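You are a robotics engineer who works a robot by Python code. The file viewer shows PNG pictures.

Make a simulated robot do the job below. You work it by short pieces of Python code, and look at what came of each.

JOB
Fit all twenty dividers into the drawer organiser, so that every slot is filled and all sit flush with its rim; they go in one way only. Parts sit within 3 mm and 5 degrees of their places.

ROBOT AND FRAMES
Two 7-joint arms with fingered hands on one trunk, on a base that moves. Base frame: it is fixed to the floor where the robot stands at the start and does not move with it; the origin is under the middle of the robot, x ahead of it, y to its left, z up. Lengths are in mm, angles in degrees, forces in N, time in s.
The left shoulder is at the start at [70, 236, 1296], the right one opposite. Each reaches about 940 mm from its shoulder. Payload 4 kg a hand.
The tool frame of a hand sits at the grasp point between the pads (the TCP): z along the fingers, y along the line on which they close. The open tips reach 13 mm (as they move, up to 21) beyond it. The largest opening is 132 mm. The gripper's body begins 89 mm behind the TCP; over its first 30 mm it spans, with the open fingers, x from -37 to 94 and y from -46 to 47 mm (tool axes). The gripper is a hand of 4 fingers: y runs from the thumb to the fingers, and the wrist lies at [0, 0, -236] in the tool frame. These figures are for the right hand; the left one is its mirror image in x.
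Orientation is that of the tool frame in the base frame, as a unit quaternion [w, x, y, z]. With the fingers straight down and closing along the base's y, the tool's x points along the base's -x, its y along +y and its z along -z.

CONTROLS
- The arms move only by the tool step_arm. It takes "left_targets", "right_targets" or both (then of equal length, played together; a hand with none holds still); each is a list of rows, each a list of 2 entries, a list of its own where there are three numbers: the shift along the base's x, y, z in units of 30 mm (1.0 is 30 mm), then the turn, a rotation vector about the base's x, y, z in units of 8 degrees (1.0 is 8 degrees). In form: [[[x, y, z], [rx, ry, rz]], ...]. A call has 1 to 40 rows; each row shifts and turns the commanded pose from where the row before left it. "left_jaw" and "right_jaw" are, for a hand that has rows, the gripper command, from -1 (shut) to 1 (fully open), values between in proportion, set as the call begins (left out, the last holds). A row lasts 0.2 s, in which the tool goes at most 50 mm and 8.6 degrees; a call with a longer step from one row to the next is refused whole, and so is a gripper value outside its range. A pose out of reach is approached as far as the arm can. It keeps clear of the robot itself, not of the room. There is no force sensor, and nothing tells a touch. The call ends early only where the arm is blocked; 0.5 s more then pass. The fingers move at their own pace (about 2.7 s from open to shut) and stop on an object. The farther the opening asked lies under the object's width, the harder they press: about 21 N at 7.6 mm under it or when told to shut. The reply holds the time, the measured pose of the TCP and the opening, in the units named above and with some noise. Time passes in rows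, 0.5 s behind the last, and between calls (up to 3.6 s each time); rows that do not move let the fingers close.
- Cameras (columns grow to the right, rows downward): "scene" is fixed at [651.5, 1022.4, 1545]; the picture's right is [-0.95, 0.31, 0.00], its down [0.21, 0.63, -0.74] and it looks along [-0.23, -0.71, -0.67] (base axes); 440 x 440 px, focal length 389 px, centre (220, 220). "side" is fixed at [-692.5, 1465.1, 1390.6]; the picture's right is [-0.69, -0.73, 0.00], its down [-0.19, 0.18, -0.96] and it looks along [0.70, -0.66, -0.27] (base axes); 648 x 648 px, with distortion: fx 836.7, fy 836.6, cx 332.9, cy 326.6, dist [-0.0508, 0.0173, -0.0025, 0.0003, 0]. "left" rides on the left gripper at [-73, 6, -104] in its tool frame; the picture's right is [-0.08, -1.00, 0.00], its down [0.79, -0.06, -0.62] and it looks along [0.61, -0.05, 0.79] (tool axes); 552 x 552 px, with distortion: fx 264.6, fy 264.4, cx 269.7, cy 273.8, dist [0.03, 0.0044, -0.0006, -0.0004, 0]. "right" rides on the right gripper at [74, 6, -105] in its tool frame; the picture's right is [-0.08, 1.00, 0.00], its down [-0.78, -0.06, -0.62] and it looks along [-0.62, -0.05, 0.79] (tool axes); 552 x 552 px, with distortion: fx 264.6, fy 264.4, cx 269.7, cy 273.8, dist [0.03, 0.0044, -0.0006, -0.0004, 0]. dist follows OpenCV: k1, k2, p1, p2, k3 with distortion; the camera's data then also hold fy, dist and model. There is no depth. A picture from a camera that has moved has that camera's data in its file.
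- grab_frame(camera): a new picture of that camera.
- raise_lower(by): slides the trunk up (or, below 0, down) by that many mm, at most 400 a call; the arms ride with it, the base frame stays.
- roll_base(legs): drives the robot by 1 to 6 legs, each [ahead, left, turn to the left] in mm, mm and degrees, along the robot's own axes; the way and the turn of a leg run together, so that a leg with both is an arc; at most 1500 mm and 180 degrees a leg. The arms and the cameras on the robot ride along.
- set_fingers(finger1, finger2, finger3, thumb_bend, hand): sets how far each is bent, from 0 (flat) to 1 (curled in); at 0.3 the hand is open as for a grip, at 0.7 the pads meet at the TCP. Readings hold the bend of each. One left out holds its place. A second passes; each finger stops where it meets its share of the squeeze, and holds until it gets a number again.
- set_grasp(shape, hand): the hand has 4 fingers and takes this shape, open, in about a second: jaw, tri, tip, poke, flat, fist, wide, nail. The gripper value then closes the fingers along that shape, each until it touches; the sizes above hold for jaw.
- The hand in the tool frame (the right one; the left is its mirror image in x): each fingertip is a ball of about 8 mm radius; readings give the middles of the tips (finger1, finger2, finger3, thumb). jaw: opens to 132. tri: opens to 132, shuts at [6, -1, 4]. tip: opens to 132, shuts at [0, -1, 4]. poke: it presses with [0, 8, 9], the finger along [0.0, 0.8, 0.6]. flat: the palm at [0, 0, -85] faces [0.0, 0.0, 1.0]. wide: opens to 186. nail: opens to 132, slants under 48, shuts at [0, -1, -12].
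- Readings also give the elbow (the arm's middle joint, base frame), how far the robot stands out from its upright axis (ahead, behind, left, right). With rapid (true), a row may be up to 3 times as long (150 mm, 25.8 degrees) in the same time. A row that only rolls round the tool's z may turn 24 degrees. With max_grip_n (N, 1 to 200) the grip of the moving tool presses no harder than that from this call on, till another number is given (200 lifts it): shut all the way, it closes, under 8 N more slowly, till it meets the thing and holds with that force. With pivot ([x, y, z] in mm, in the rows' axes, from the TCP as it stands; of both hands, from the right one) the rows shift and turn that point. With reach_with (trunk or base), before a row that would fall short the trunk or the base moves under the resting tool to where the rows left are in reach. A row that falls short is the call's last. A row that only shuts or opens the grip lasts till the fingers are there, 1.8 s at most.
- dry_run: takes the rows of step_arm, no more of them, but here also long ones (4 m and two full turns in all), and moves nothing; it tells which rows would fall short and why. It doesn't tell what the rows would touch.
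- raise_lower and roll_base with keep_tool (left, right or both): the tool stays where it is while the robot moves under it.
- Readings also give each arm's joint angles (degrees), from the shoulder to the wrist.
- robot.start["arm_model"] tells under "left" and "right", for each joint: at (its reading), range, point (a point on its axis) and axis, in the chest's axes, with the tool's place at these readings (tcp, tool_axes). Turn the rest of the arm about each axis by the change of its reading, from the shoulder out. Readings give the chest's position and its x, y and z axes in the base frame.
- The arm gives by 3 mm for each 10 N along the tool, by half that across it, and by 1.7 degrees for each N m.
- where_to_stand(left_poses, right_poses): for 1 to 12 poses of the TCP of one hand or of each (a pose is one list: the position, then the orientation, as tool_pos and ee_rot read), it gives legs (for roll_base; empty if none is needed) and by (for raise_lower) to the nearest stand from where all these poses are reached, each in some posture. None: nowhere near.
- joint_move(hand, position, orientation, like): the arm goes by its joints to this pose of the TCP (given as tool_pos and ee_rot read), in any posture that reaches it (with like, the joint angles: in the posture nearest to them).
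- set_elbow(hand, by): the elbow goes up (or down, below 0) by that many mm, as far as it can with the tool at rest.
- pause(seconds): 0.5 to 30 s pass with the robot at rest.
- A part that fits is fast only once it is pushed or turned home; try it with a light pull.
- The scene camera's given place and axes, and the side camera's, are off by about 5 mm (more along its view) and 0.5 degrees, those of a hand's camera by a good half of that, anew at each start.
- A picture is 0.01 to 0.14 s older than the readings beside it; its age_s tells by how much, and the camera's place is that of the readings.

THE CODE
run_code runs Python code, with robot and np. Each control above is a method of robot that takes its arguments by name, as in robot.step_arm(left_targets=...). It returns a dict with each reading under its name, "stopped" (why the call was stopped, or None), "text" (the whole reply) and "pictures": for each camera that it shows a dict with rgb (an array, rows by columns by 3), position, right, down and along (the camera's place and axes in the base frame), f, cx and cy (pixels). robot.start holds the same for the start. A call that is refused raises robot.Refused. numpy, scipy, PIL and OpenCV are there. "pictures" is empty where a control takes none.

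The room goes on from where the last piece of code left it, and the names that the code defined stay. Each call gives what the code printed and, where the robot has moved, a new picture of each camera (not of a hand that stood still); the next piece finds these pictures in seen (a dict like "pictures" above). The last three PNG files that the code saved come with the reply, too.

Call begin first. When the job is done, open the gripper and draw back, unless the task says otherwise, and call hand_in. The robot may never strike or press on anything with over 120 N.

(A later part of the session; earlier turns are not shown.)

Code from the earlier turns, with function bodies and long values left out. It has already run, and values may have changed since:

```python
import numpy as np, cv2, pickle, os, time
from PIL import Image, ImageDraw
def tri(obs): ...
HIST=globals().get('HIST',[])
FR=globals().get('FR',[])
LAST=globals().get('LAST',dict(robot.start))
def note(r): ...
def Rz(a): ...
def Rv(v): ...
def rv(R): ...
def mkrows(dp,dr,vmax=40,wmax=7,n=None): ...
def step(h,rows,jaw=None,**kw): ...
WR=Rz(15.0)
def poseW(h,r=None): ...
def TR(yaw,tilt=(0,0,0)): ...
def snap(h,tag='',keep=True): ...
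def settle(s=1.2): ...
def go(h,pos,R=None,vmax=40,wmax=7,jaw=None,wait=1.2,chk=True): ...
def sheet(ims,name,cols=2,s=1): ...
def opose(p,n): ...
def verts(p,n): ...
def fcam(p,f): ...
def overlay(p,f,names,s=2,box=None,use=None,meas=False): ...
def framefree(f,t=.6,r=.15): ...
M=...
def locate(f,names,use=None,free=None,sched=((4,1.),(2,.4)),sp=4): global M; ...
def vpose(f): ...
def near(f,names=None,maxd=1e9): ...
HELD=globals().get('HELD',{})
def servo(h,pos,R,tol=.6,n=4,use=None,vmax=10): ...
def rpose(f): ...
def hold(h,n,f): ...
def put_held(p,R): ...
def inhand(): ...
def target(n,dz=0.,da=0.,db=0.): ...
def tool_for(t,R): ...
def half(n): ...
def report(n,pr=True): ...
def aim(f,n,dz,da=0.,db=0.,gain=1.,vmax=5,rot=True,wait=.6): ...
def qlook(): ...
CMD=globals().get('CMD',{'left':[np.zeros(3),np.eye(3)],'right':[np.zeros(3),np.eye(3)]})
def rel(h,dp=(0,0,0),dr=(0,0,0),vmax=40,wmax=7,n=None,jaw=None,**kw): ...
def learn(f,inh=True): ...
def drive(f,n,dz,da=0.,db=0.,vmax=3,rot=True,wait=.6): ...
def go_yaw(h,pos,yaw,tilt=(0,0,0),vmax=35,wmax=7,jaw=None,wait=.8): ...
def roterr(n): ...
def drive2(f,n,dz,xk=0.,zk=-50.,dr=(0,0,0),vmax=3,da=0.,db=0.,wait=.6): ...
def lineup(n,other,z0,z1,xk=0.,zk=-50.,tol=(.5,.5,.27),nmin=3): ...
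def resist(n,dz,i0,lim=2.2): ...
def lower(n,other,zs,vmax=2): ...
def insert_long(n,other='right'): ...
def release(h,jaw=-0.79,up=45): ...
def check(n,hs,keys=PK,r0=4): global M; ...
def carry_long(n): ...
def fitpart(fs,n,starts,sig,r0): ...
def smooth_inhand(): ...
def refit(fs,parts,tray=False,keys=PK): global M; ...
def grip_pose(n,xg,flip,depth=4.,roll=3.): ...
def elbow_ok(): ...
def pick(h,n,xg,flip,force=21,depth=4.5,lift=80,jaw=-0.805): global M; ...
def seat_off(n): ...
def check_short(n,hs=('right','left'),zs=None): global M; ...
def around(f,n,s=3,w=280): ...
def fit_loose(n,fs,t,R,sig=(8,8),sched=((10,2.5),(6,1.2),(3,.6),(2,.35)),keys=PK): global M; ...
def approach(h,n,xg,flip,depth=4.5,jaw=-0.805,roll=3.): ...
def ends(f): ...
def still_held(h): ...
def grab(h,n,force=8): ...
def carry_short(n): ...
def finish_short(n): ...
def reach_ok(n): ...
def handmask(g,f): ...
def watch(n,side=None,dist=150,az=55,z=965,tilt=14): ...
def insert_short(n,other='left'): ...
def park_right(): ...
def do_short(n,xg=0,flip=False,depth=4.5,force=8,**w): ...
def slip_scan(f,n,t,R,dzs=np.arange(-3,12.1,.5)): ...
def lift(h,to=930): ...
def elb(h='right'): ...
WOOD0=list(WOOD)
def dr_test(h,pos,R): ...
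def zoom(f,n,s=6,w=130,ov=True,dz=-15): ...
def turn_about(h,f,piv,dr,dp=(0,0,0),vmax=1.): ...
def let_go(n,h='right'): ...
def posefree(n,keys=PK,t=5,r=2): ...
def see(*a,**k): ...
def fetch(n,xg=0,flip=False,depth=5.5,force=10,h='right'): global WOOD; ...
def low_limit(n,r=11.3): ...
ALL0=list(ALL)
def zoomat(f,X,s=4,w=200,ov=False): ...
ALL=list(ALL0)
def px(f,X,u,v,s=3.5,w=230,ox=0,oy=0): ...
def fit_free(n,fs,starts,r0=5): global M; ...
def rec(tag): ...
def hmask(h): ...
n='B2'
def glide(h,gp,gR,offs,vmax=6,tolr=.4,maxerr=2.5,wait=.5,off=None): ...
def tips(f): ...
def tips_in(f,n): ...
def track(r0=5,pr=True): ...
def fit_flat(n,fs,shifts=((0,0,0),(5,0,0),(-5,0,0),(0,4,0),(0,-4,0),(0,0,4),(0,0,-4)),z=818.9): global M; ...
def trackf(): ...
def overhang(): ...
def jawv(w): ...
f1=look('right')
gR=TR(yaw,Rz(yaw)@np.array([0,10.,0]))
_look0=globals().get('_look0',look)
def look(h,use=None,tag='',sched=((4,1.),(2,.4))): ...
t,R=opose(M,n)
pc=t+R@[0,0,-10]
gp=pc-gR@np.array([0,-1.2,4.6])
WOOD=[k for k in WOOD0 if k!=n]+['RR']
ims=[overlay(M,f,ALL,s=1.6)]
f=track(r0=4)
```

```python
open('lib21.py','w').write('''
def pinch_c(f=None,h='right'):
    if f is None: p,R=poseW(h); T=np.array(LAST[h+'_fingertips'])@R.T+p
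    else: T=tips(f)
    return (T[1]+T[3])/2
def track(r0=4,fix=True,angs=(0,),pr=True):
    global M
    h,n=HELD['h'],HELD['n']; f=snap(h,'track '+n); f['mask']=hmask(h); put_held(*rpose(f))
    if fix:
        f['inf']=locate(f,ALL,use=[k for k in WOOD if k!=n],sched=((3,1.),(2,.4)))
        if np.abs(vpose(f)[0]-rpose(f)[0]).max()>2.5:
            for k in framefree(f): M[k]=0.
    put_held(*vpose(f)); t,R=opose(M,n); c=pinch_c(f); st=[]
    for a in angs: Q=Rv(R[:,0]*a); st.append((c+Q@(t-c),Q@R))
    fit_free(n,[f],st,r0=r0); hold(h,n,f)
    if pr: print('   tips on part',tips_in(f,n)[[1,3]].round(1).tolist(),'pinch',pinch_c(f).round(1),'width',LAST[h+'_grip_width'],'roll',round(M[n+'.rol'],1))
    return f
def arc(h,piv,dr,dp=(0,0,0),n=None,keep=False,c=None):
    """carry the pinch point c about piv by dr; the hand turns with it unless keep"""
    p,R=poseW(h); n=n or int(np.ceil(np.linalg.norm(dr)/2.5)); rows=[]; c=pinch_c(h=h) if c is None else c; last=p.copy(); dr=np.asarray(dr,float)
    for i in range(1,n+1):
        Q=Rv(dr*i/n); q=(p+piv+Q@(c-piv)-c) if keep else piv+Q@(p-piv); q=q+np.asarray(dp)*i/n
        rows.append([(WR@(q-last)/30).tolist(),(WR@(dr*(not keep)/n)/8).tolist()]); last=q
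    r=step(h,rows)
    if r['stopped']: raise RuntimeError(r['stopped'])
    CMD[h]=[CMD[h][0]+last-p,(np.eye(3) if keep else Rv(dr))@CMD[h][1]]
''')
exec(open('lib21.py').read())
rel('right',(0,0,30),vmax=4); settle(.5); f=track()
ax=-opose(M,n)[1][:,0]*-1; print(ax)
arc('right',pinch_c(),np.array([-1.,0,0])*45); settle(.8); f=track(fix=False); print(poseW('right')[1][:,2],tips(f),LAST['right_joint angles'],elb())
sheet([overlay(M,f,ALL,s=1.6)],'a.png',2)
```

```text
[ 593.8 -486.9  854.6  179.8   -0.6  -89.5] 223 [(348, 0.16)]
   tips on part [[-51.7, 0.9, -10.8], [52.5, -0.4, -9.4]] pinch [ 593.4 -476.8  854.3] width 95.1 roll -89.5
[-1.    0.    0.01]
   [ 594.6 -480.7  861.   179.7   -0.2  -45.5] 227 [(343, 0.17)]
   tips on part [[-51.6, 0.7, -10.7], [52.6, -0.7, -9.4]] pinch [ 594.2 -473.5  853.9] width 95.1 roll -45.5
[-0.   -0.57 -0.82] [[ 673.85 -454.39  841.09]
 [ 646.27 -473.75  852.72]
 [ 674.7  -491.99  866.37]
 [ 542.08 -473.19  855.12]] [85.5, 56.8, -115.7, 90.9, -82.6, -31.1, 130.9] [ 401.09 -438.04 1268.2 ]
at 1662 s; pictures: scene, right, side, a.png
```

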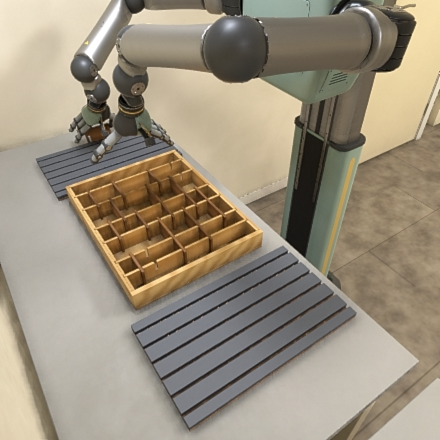

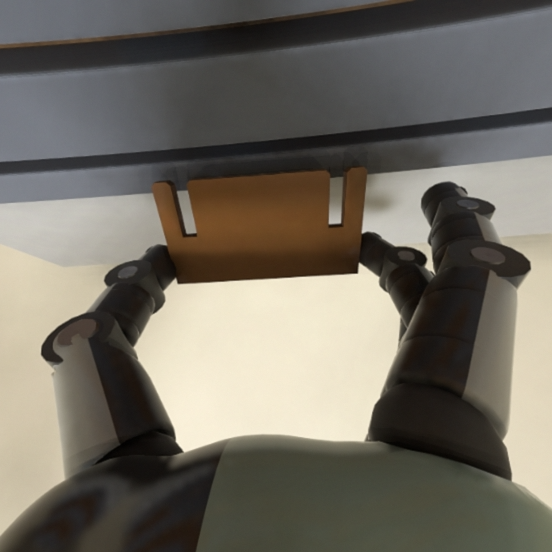

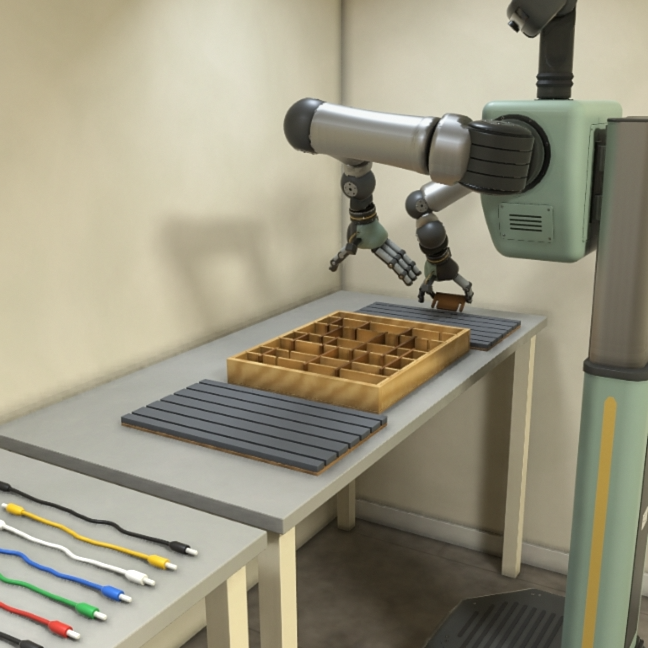

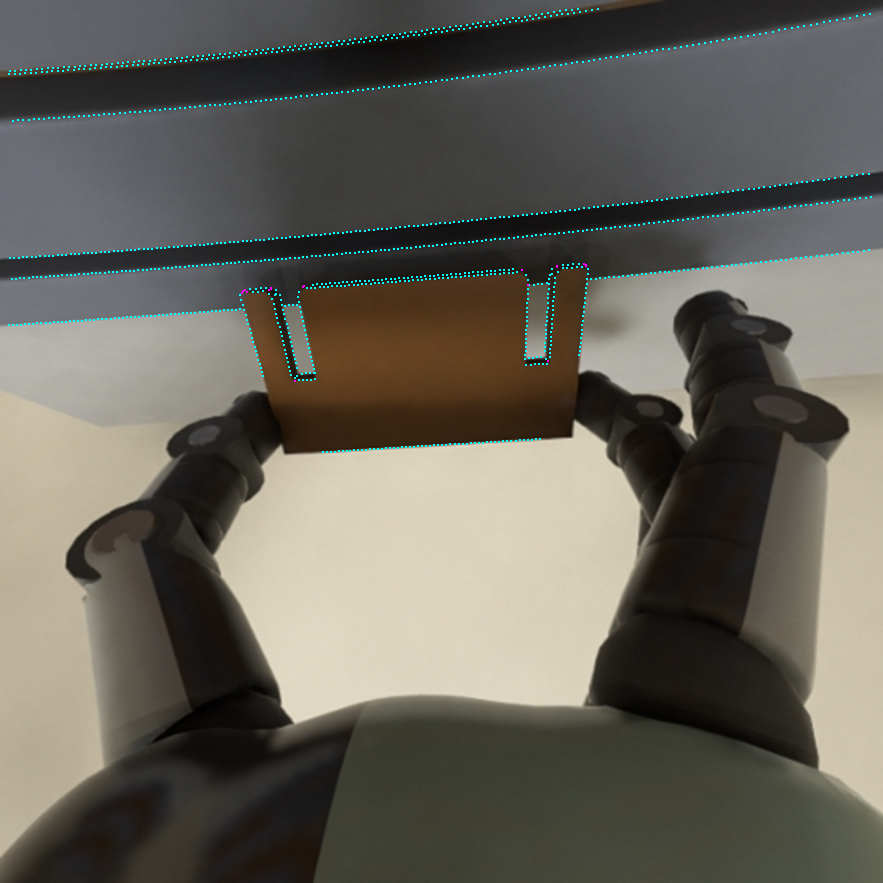

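```python
def lead():
    t,R=opose(M,'B2'); P=np.array([[0,3,-50],[0,-3,-50]])@R.T+t; return P[P[:,1].argmax()]
def edge_v(u): 
    t,R=opose(M,'RR'); q=t+R@[u-t[0],-M['RB'],0]; return q[1]
c=lead(); print(c,edge_v(c[0]))
rel('right',(0,edge_v(c[0])-2-c[1],0),(0,0,1.2),vmax=5); rel('right',(0,0,811-c[2]),vmax=3); settle(.6)
f=track(fix=False); c=lead(); print(c,edge_v(c[0]))
rel('right',(0,edge_v(c[0])-c[1],0),vmax=1); c[1]=edge_v(c[0])
arc('right',c,np.array([-1.,0,0])*15,keep=True,n=10); settle(.8)
f=track(fix=False,angs=(0,-7,-14,7,14)); print(lead(),tips(f),LAST['right_joint angles'])
sheet([overlay(M,f,ALL,s=1.6)],'a.png',2)
```

```text
[ 594.66 -442.87  828.1 ] -465.7220286718843
   [ 593.9 -506.3  845.1 -179.5   -0.2  -44.6] 170 [(215, 0.13)]
   tips on part [[-51.6, 1.1, -10.5], [52.6, -0.2, -9.1]] pinch [ 593.3 -499.8  837.8] width 95.1 roll -44.6
[ 593.41 -469.09  811.6 ] -465.74483846502415
   [ 592.9 -494.9  851.  -178.3   -0.2  -40.2] 78 [(157, 0.26)]
   [ 593.2 -496.9  850.  -176.7    0.3  -50.1] 67 [(154, 0.36)]
   [ 593.2 -495.8  849.9 -180.1   -0.7  -58.9] 111 [(198, 0.16)]
   [ 593.6 -493.7  851.8 -179.3   -0.5  -30.7] 131 [(174, 0.14)]
   [ 593.6 -491.8  852.5 -179.1   -0.5  -27.4] 165 [(197, 0.1)]
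   tips on part [[-51.6, 0.6, -10.1], [52.6, 0.0, -8.4]] pinch [ 592.9 -487.9  844.2] width 95.1 roll -27.4
[ 592.84 -466.18  809.52] [[ 672.15 -466.98  831.28]
 [ 645.03 -486.98  842.9 ]
 [ 673.88 -504.6   856.47]
 [ 540.85 -488.78  845.44]] [85.0, 57.5, -118.0, 89.3, -77.8, -31.7, 126.8]
at 1670 s; pictures: scene, right, side, a.png
```

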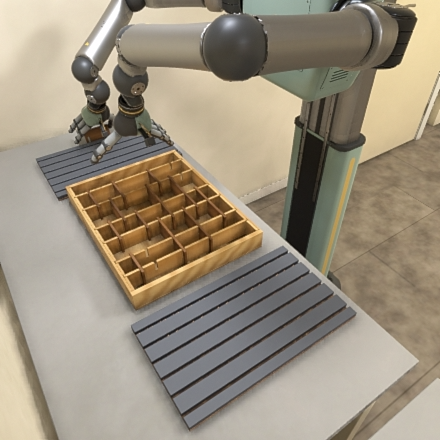

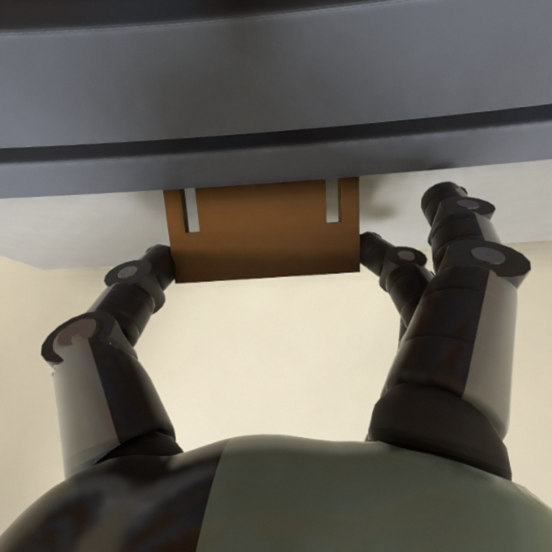

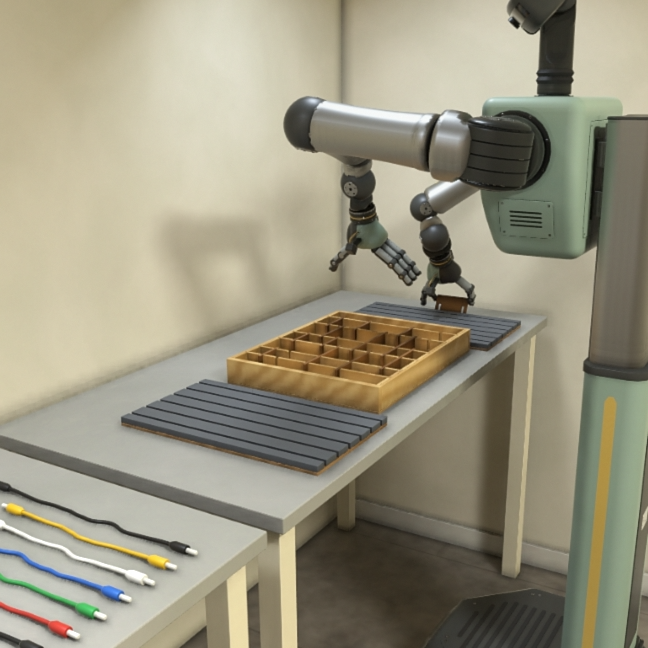

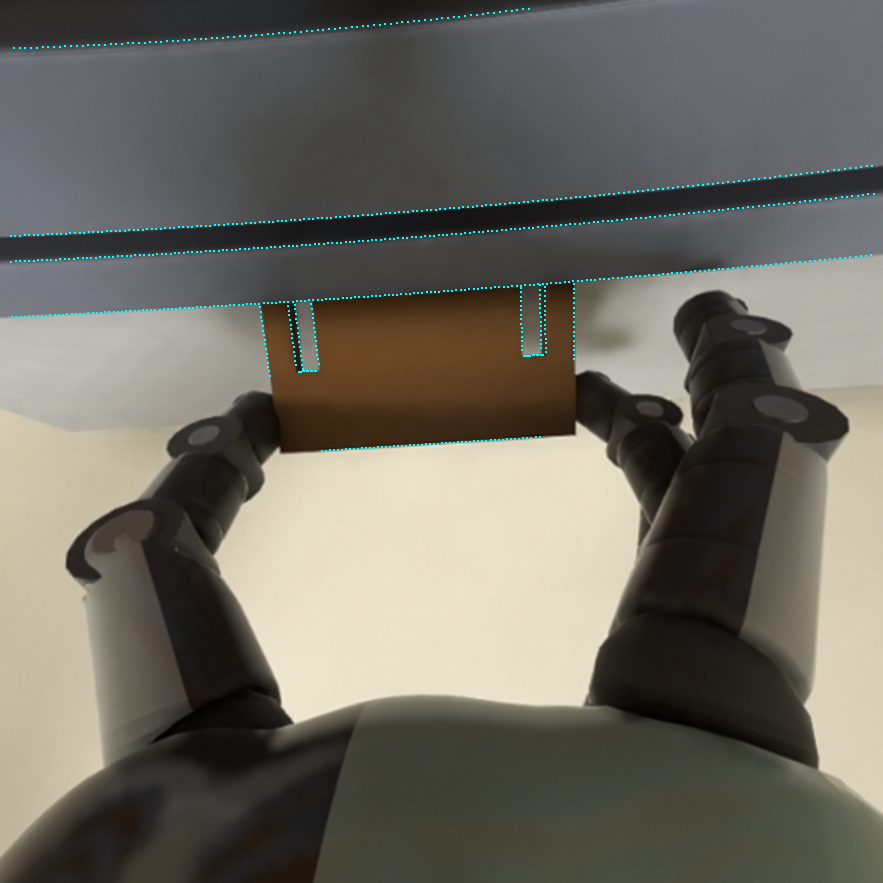

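```python
def ok_pinch(f,n,ymax=2.3,smin=4.5):
    T=tips_in(f,n)[[1,3]]
    if np.abs(T[:,1]).max()>ymax or T[:,2].max()>-smin: raise RuntimeError('pinch is drifting %s'%T)
for k in range(2):
    c=lead(); a=-M[n+'.rol']/(2-k)-.5
    arc('right',c,np.array([-1.,0,0])*a,keep=True,n=9); settle(.8)
    f=track(fix=False,angs=(a,a*.8,a*1.2)); print(lead()); ok_pinch(f,n)
for k in range(2):
    arc('right',pinch_c(f),np.array([1.,0,0])*17.5,n=12); settle(.8)
    f=track(fix=False,angs=(17.5,14,21)); print(lead()); ok_pinch(f,n)
print(poseW('right')[1][:,2],tips(f),LAST['right_joint angles'])
sheet([overlay(M,f,ALL,s=1.6)],'a.png',2)
```

```text
[ 593.4 -481.9  857.6 -178.8   -0.3  -14.2] 4 [(12, 0.29)]
   [ 593.1 -482.5  856.8 -179.4    0.   -16.5] 7 [(96, 1.23)]
   [ 593.5 -481.4  857.6 -178.9   -0.1  -11.6] 4 [(13, 0.42)]
   tips on part [[-21.0, 0.4, -9.7], [40.2, 0.7, -8.0]] pinch [ 583.5 -480.7  848.2] width 44.1 roll -16.5
[ 592.9  -465.45  809.75]
   [ 595.1 -470.1  858.4 -180.2    1.     0.1] 12 [(58, 0.86)]
   [ 594.7 -470.4  858.5 -180.3    1.3   -3.2] 9 [(58, 0.88)]
   [ 595.5 -469.5  858.3 -179.6    1.1    3.6] 10 [(63, 0.71)]
   tips on part [[-5.4, -0.1, -9.0], [8.4, -0.3, -6.4]] pinch [ 593.8 -469.9  850.6] width 0.1 roll 0.1
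[ 596.   -467.19  808.38]
   [ 594.8 -471.4  860.5  179.7    0.6   -0.7] 7 [(66, 0.73)]
   [ 594.  -471.7  860.4  179.1    0.4   -3.6] 11 [(73, 0.63)]
   [ 593.9 -471.   860.3  180.6    0.7    5.6] 24 [(108, 0.81)]
   tips on part [[-6.0, -1.0, -8.7], [7.7, -0.5, -6.2]] pinch [ 593.2 -471.   852.8] width 0.1 roll 5.6
[ 594.58 -472.93  810.25]
   [ 593.9 -470.8  859.7 -178.7    1.6    2.9] 26 [(120, 0.62)]
   [ 593.5 -471.4  859.3 -178.6    0.9    2.4] 29 [(113, 0.56)]
   [ 593.6 -470.5  859.5 -179.7   -0.3    9.1] 10 [(90, 0.76)]
   tips on part [[-6.6, -1.4, -8.5], [7.2, -0.5, -6.3]] pinch [ 593.2 -470.8  851.9] width 0.1 roll 2.4
[ 594.25 -470.5   809.25]
[ 0.01  0.01 -1.  ] [[ 672.96 -444.98  852.79]
 [ 600.13 -470.24  850.85]
 [ 674.54 -491.25  851.8 ]
 [ 586.33 -471.31  852.91]] [90.1, 71.1, -114.8, 82.9, -64.7, 3.0, 101.6]
at 1685 s; pictures: scene, right, side, a.png
```

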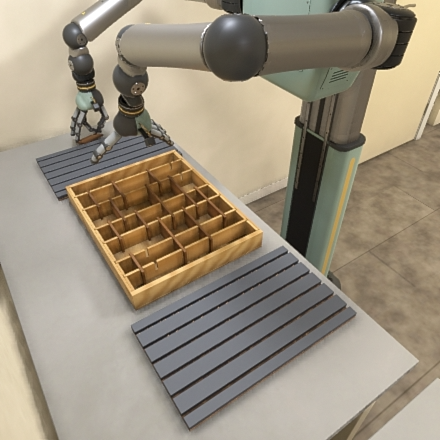

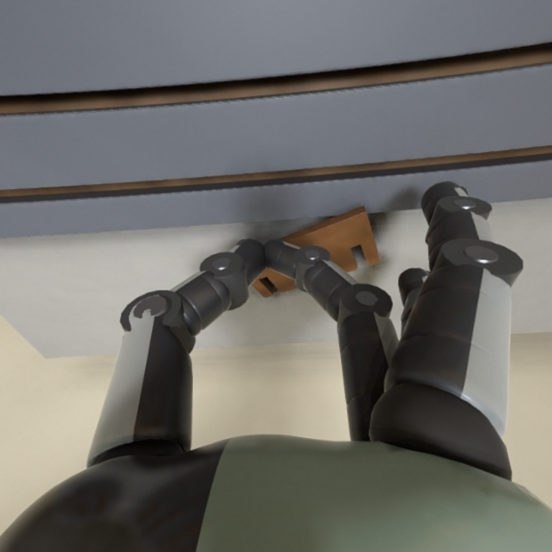

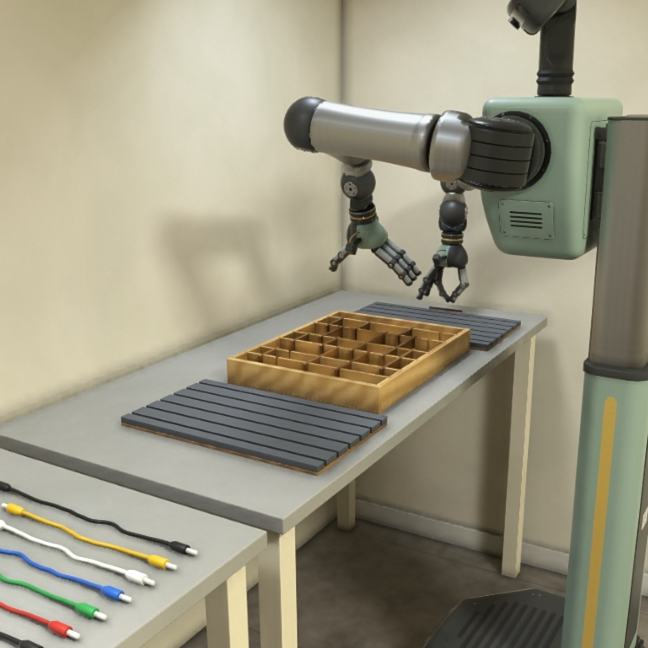

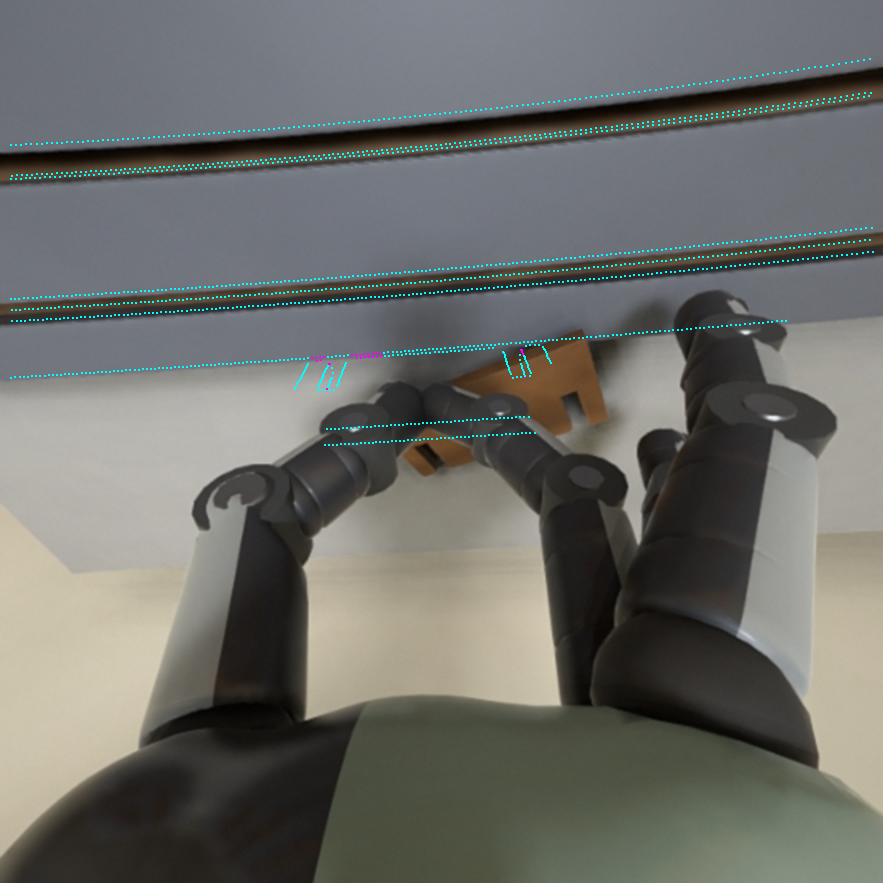

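```python
HELD.clear(); WOOD=[k for k in WOOD0 if k!=n]+['RR']; ALL=[k for k in ALL0 if k!=n]
rel('right',(0,0,25),vmax=8,jaw=.9); settle(2.5)
FS=[look('right')]
go_yaw('right',[610,-450,885],-40,wait=.6); FS.append(look('right'))
go_yaw('right',[600,-470,885],60,wait=.6); FS.append(look('right'))
sheet(FS,'a.png',3,s=1.2)
last=None
for r in HIST:
    if 1455<r['clock']<1480 or 1648<r['clock']<1676:
        print(r['clock'],poseW('right',r)[0].round(0),r['right_grip_width'],r['right_bend'],r['right_fingertips'])
```

```text
1456.6 [ 687. -318.  849.] 0.1 [0.7, 0.7, 0.69, 0.7] [[23.3, 8.0, 4.2], [-0.1, 7.3, 5.4], [-22.4, 9.2, 5.5], [0.9, -10.5, 4.1]]
1457.2 [ 687. -318.  849.] 0.1 [0.7, 0.7, 0.69, 0.7] [[23.3, 8.0, 4.2], [-0.1, 7.3, 5.4], [-22.4, 9.2, 5.5], [0.9, -10.5, 4.1]]
1459.9 [ 689. -318.  864.] 0.5 [0.7, 0.7, 0.7, 0.7] [[23.3, 8.0, 4.2], [-0.1, 7.3, 5.4], [-23.0, 7.8, 5.4], [0.9, -10.5, 4.1]]
1462.4 [ 689. -318.  864.] 0.5 [0.7, 0.7, 0.7, 0.7] [[23.3, 8.0, 4.2], [-0.1, 7.3, 5.4], [-23.0, 7.8, 5.4], [0.9, -10.5, 4.1]]
1463.0 [ 688. -318.  868.] 0.5 [0.7, 0.7, 0.7, 0.7] [[23.3, 8.0, 4.2], [-0.1, 7.3, 5.4], [-23.0, 7.8, 5.4], [0.9, -10.5, 4.1]]
1465.0 [ 688. -318.  868.] 0.5 [0.7, 0.7, 0.7, 0.7] [[23.3, 8.0, 4.2], [-0.1, 7.3, 5.4], [-23.0, 7.8, 5.4], [0.9, -10.5, 4.1]]
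1466.4 [ 688. -319.  888.] 0.8 [0.7, 0.7, 0.7, 0.69] [[23.3, 8.0, 4.2], [-0.1, 7.3, 5.4], [-23.0, 8.5, 5.1], [0.9, -10.5, 4.1]]
1467.4 [ 688. -319.  888.] 0.8 [0.7, 0.7, 0.7, 0.69] [[23.3, 8.0, 4.2], [-0.1, 7.3, 5.4], [-23.0, 8.5, 5.1], [0.9, -10.5, 4.1]]
1469.3 [ 688. -318.  925.] 0.8 [0.7, 0.7, 0.7, 0.69] [[23.3, 8.0, 4.2], [-0.1, 7.3, 5.4], [-23.0, 8.5, 5.1], [0.9, -10.5, 4.1]]
1470.3 [ 689. -318.  924.] 0.8 [0.7, 0.7, 0.7, 0.69] [[23.3, 8.0, 4.2], [-0.1, 7.3, 5.4], [-23.0, 8.5, 5.1], [0.9, -10.5, 4.1]]
1478.8 [694. 189. 932.] 0.0 [0.73, 0.7, 0.72, 0.72] [[23.3, 1.9, 2.7], [0.0, 7.3, 6.0], [-23.1, 2.9, 2.6], [0.0, -6.4, 2.6]]
1479.3 [695. 190. 932.] 0.0 [0.73, 0.7, 0.72, 0.72] [[23.3, 1.9, 2.7], [0.0, 7.3, 6.0], [-23.1, 2.9, 2.6], [0.0, -6.4, 2.6]]
1648.1 [ 594. -476.  823.] 104.1 [0.03, 0.39, 0.01, 0.39] [[24.0, 99.7, -10.0], [0.1, 59.1, 6.0], [-22.8, 103.4, -12.5], [0.0, -62.3, 3.7]]
1651.2 [ 594. -476.  824.] 95.1 [0.25, 0.45, 0.25, 0.4] [[23.4, 79.0, 2.8], [0.4, 50.3, 4.9], [-22.4, 78.7, 4.1], [-0.4, -54.6, 2.5]]
1652.2 [ 594. -476.  824.] 95.1 [0.25, 0.45, 0.25, 0.4] [[22.9, 80.6, 3.1], [0.4, 50.3, 4.9], [-22.4, 78.7, 4.1], [-0.4, -54.6, 2.5]]
1653.2 [ 594. -477.  826.] 95.1 [0.27, 0.45, 0.25, 0.4] [[22.9, 77.9, 3.3], [0.4, 50.3, 4.9], [-22.4, 78.7, 4.1], [-0.4, -53.9, 2.8]]
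1655.2 [ 594. -476.  827.] 95.1 [0.27, 0.45, 0.25, 0.4] [[22.9, 77.9, 3.3], [0.4, 50.3, 4.9], [-22.4, 78.7, 4.1], [-0.4, -53.9, 2.8]]
1657.1 [ 594. -476.  857.] 95.1 [0.27, 0.45, 0.25, 0.4] [[22.9, 77.9, 3.3], [0.4, 50.3, 4.9], [-22.4, 78.7, 4.1], [-0.4, -53.9, 2.8]]
1657.6 [ 594. -476.  857.] 95.1 [0.27, 0.45, 0.25, 0.4] [[22.9, 77.9, 3.3], [0.4, 50.3, 4.9], [-22.4, 78.7, 4.1], [-0.4, -53.9, 2.8]]
1661.7 [ 595. -472.  857.] 95.1 [0.27, 0.45, 0.25, 0.4] [[22.9, 77.9, 3.3], [0.4, 50.3, 4.9], [-22.4, 78.7, 4.1], [-0.4, -53.9, 2.8]]
1662.5 [ 595. -472.  857.] 95.1 [0.27, 0.45, 0.25, 0.4] [[22.9, 77.9, 3.3], [0.4, 50.3, 4.9], [-22.4, 78.7, 4.1], [-0.4, -53.9, 2.8]]
1663.9 [ 595. -498.  856.] 95.1 [0.27, 0.45, 0.25, 0.4] [[22.9, 77.9, 3.3], [0.4, 50.3, 4.9], [-22.4, 78.7, 4.1], [-0.4, -53.9, 2.8]]
1665.6 [ 595. -497.  840.] 95.1 [0.27, 0.45, 0.25, 0.4] [[22.9, 77.9, 3.3], [0.4, 50.3, 4.9], [-22.4, 78.7, 4.1], [-0.4, -53.9, 2.8]]
1666.2 [ 595. -497.  840.] 95.1 [0.27, 0.45, 0.25, 0.4] [[22.9, 77.9, 3.3], [0.4, 50.3, 4.9], [-22.4, 78.7, 4.1], [-0.4, -53.9, 2.8]]
1667.2 [ 594. -494.  841.] 95.1 [0.27, 0.45, 0.25, 0.4] [[22.9, 77.9, 3.3], [0.4, 50.3, 4.9], [-22.4, 78.7, 4.1], [-0.4, -53.9, 2.8]]
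1669.6 [ 595. -487.  846.] 95.1 [0.27, 0.45, 0.25, 0.4] [[22.9, 77.9, 3.3], [0.4, 50.3, 4.9], [-22.4, 78.7, 4.1], [-0.4, -53.9, 2.8]]
1670.4 [ 594. -486.  848.] 95.1 [0.27, 0.45, 0.25, 0.4] [[22.9, 77.9, 3.3], [0.4, 50.3, 4.9], [-22.4, 78.7, 4.1], [-0.4, -53.9, 2.8]]
1672.7 [ 596. -477.  852.] 68.1 [0.02, 0.56, 0.02, 0.43] [[23.4, 101.3, -12.1], [0.2, 30.4, 5.1], [-23.2, 102.1, -11.2], [-0.3, -56.2, 3.4]]
1673.6 [ 596. -477.  852.] 44.1 [0.01, 0.64, 0.01, 0.5] [[23.4, 101.3, -12.1], [0.2, 19.7, 5.0], [-22.7, 102.3, -11.3], [-0.6, -41.5, 3.7]]
at 1695 s; pictures: scene, right, side, a.png
```

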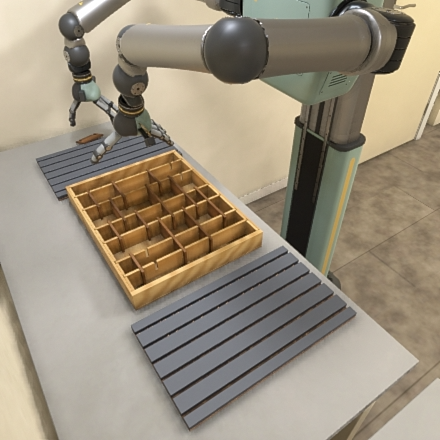

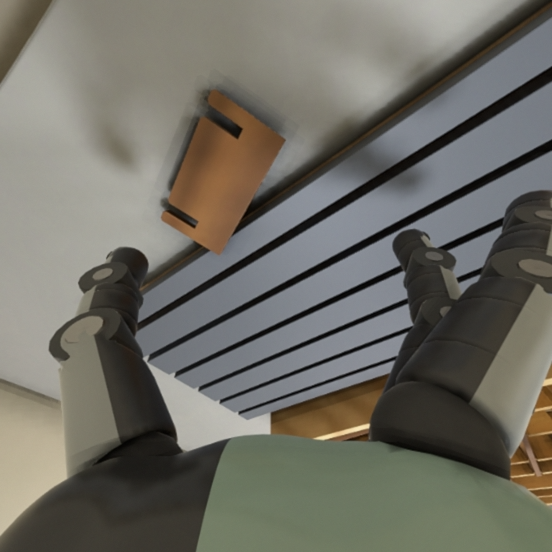

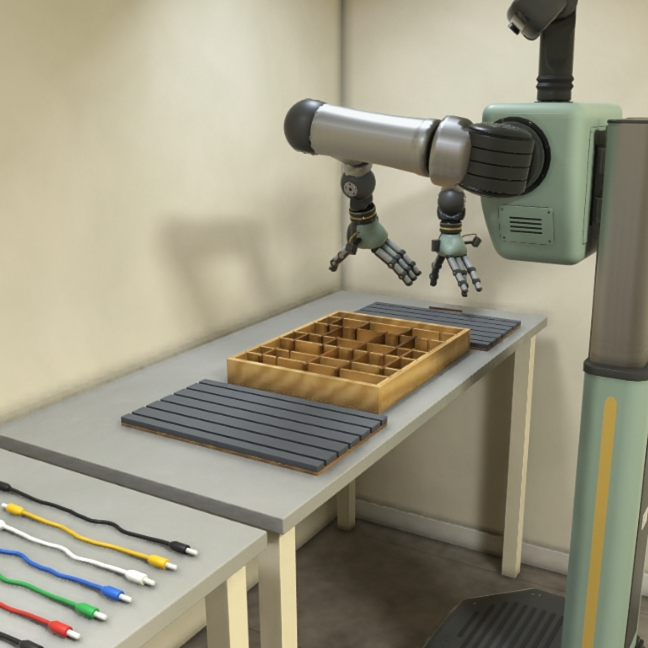

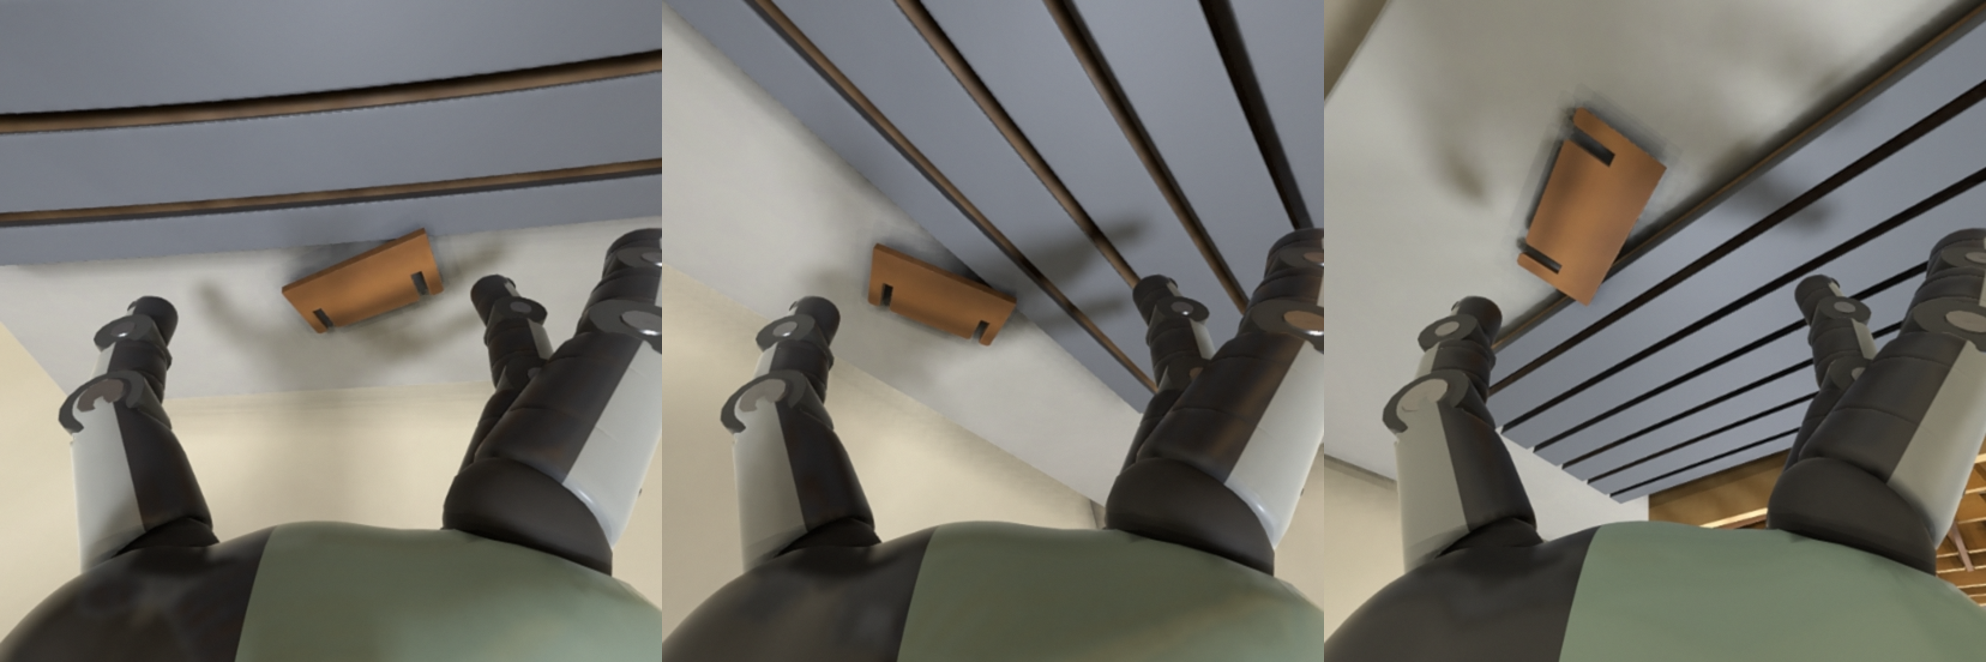

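```python
P=lambda f,x,y:(fcam(M,f),np.array([x,y])/1.2-.1)
a,ea=tri([P(FS[0],284,293),P(FS[1],215,249),P(FS[2],340,168)]); b,eb=tri([P(FS[0],425,236),P(FS[1],353,303),P(FS[2],266,303)])
print(a,ea,b,eb,np.linalg.norm(a-b)); ALL=list(ALL0)
yaw=np.degrees(np.arctan2(*(b-a)[1::-1])); st=[]
for rol in(-68,-72,-64):
    R=Rz(yaw)@Rv([rol,0,0]); st.append(((a+b)/2+R@[0,3,0],R))
fit_free(n,FS,st); print(verts(M,n)[:,2].min())
sheet([overlay(M,f,ALL,s=2.4,box=(120,60,400,340)) for f in FS],'a.png',3)
```

```text
[ 568.82 -497.11  813.94] [array([ 0.7, -0.7]), array([-1.5, -0.1]), array([-0.2,  0.6])] [ 649.34 -460.58  823.2 ] [array([-0.9, -1.6]), array([-1.3,  0.1]), array([-1.3,  1. ])] 88.90038510376387
   [ 609.5 -477.8  815.7   22.8   -1.9  -73.6] 126 [(161, 0.39), (135, 0.57), (81, 1.23)]
   [ 609.1 -477.8  815.7   23.6   -4.4  -77.2] 213 [(175, 0.3), (175, 0.36), (122, 0.81)]
   [ 609.6 -477.6  815.8   22.7   -0.7  -66. ] 114 [(156, 0.79), (140, 0.49), (115, 0.82)]
798.2503977395436
at 1695 s; pictures: none, as the robot has not moved
```

```python
st=[]
for rol in(-76,-80,-83):
    R=Rz(yaw)@Rv([0,-6,0])@Rv([rol,0,0]); st.append(((a+b)/2+R@[0,3,0],R))
fit_free(n,FS,st); t,R=opose(M,n); print((np.array([[x,3,z] for x in(-45.8,45.8) for z in(0,-50)])@R.T+t))
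sheet([overlay(M,f,ALL,s=2.4,box=(120,60,400,340)) for f in FS],'b.png',3)
```

```text
[ 609.2 -477.5  816.4   23.7   -5.1  -78.3] 296 [(183, 0.27), (186, 0.2), (115, 0.15)]
   [ 609.1 -477.5  816.4   23.7   -5.1  -78.4] 295 [(181, 0.25), (185, 0.22), (116, 0.16)]
   [ 609.  -477.7  816.    24.    -5.7  -79.9] 245 [(178, 0.15), (173, 0.3), (121, 0.59)]
[[ 567.41 -495.18  809.36]
 [ 587.94 -539.63  799.22]
 [ 650.93 -458.46  817.51]
 [ 671.46 -502.91  807.37]]
at 1695 s; pictures: none, as the robot has not moved
```

View /workdir/runs/start0/b.png

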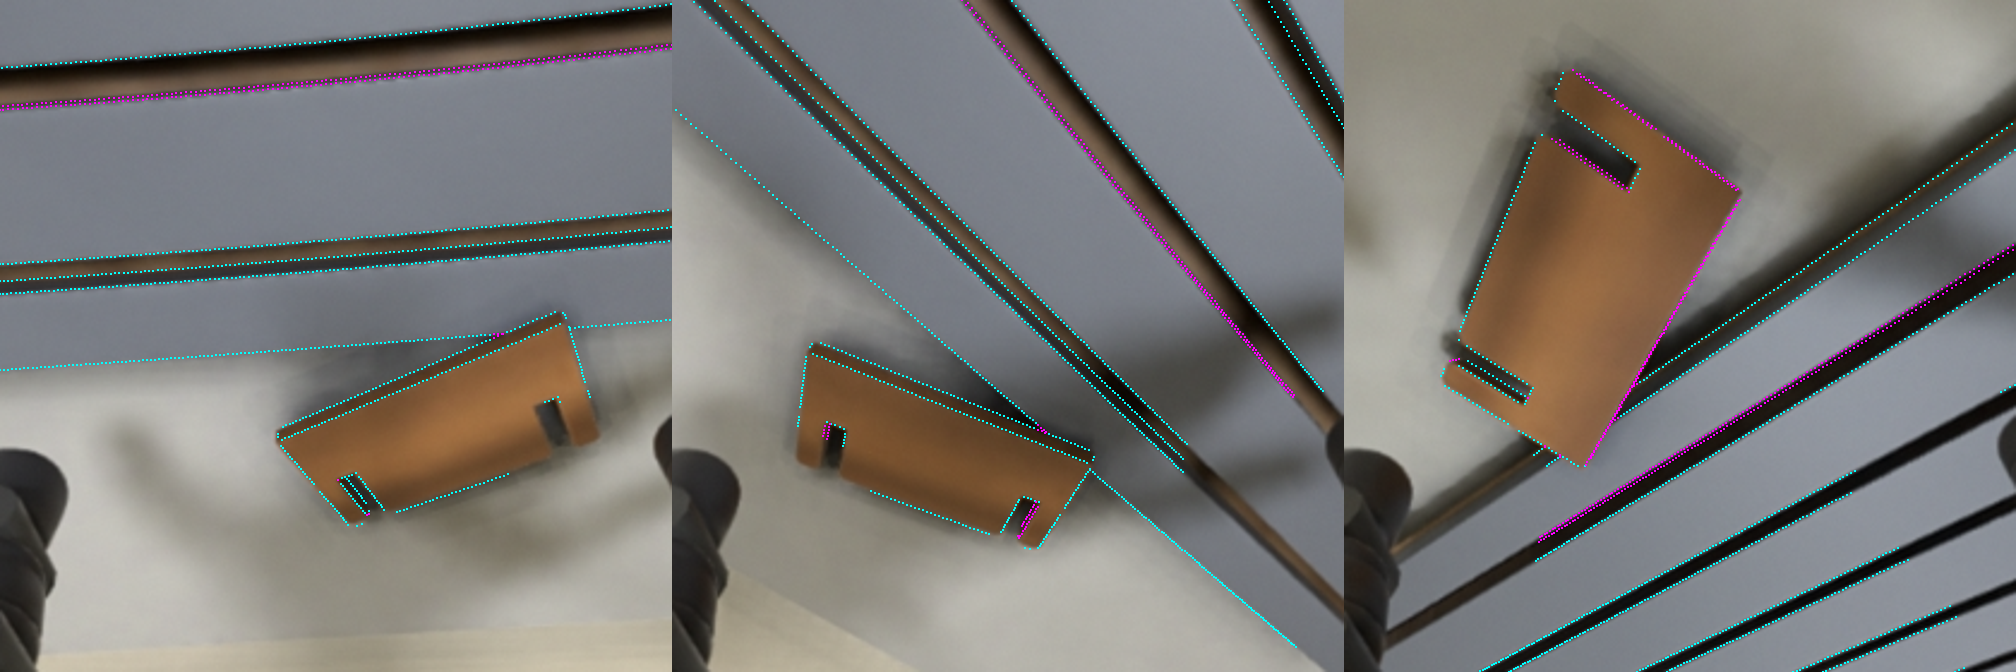

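```python
go_yaw('right',[590,-400,930],91,wait=0)
go_yaw('left',[560,60,1010],91,wait=0)
note(robot.set_grasp(shape='jaw',hand='left'))
HP=np.array([560.,-265,905])     # pinch line of the right hand at the hand-over
RR_=TR(91,(42,0,0)); pR=HP-RR_@[0,-1,4.5]
def dry(h,p1,R1,n=8):
    p,R=poseW(h); return robot.dry_run(**{h+'_targets':mkrows(WR@(np.asarray(p1)-p),WR@rv(R1@R.T),n=n)})['text'][:330]
print(dry('right',pR,RR_,12))
go('right',pR,RR_,vmax=20,wmax=5,jaw=jawv(92),wait=.6); print(LAST['right_joint angles'],elb())
for y in(1,181):
    RL_=TR(y,(-36,0,0)); pL=HP-RL_[:,2]*(15-5)
    print(y,pL,dry('left',pL-RL_[:,2]*70,RL_,16)); print(y,dry('left',pL,RL_,16))
```

```text
every row is in reach
right fingertips at the last pose, as now bent (base frame): [[518.0, -168.0, 902.0], [540.0, -132.0, 904.0], [507.0, -135.0, 932.0], [678.0, -94.0, 907.0]]
[93.6, 78.0, -119.6, 98.2, -48.0, 36.3, -66.7] [ 290.43 -500.21 1285.8 ]
1 [ 560.   -259.12  913.09] every row is in reach
left fingertips at the last pose, as now bent (base frame): [[605.0, -6.0, 921.0], [583.0, -12.0, 922.0], [560.0, -17.0, 921.0], [616.0, -127.0, 1011.0]]
1 every row is in reach
left fingertips at the last pose, as now bent (base frame): [[615.0, -46.0, 864.0], [592.0, -52.0, 864.0], [570.0, -57.0, 864.0], [626.0, -167.0, 953.0]]
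181 [ 560.   -259.12  913.09] every row is in reach
left fingertips at the last pose, as now bent (base frame): [[594.0, -133.0, 1009.0], [616.0, -127.0, 1009.0], [639.0, -121.0, 1009.0], [582.0, -10.0, 922.0]]
181 every row is in reach
left fingertips at the last pose, as now bent (base frame): [[604.0, -173.0, 951.0], [626.0, -167.0, 951.0], [648.0, -161.0, 951.0], [592.0, -50.0, 865.0]]
at 1702 s; pictures: scene, right, left, side
```

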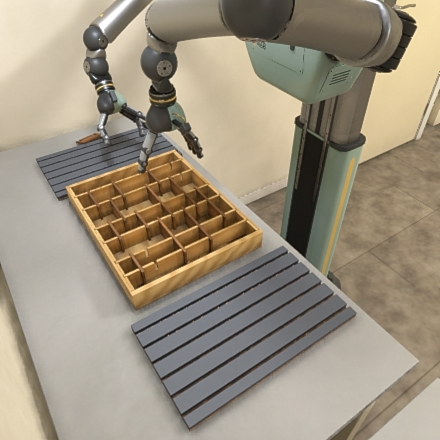

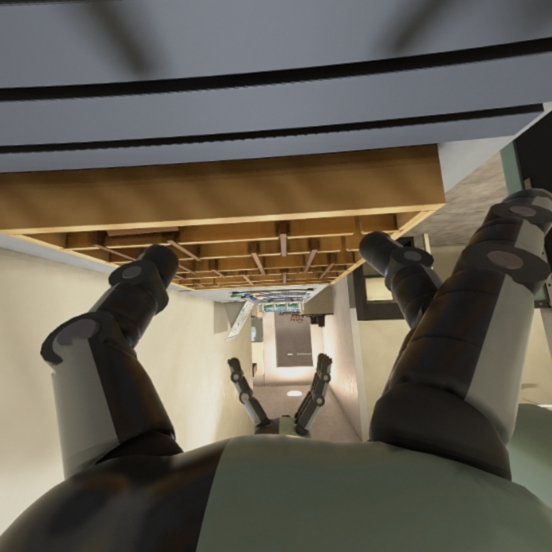

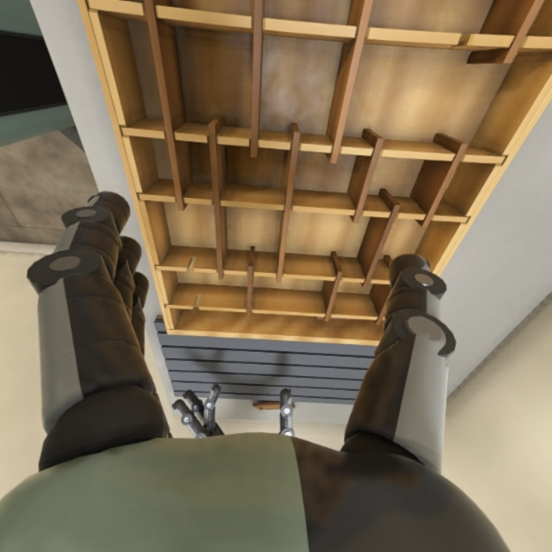

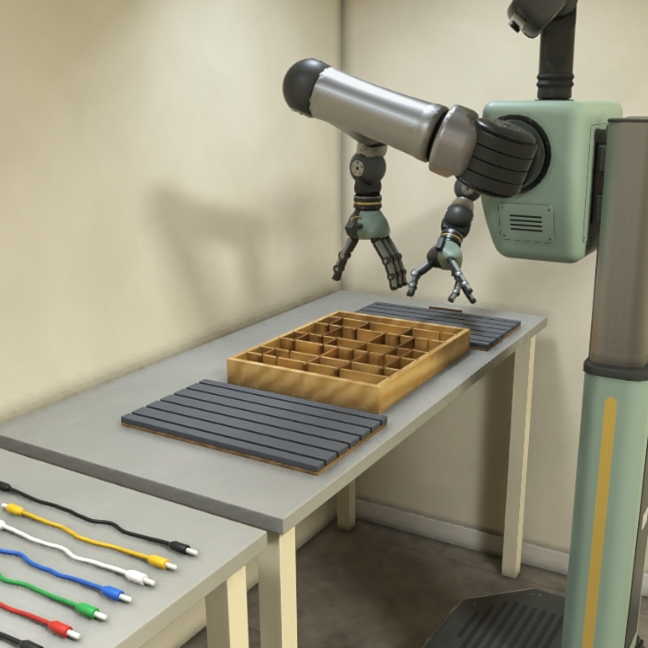

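```python
RL_=TR(181,(-36,0,0)); pL=HP-RL_[:,2]*10
go_yaw('left',[560,-60,1020],150,jaw=-.8,wait=0)
go('left',pL-RL_[:,2]*90,RL_,vmax=20,wmax=5,wait=1.); print(LAST['left_joint angles'],LAST['left_grip_width'])
go('left',pL-RL_[:,2]*30,RL_,vmax=8,wait=.5)
go('left',pL,RL_,vmax=4,wait=.6); print(poseW('left')[0]-pL,poseW('right')[0]-pR,LAST['left_joint angles'],LAST['right_fingertips'],LAST['left_fingertips'])
s=robot.grab_frame(camera='scene')['pictures']['scene']
sheet([snap('right'),snap('left'),Image.fromarray(s['rgb']).crop((40,40,200,200)).resize((552,552),Image.BICUBIC)],'a.png',3,s=1.2)
```

```text
[88.5, -2.5, -97.9, 89.0, -45.8, -2.1, 91.4] 11.4
[ 0.46 -1.83 -1.09] [-0.83 -2.25  1.67] [80.5, -13.6, -103.8, 71.7, -40.4, -1.7, 84.0] [[22.9, 100.9, -9.8], [0.4, 53.8, 6.5], [-21.9, 103.3, -12.2], [0.3, -56.9, 4.3]] [[-22.8, 14.8, 4.9], [-0.7, 13.5, 4.8], [22.7, 15.2, 4.8], [0.1, -16.3, 3.7]]
at 1713 s; pictures: scene, left, side, a.png
```

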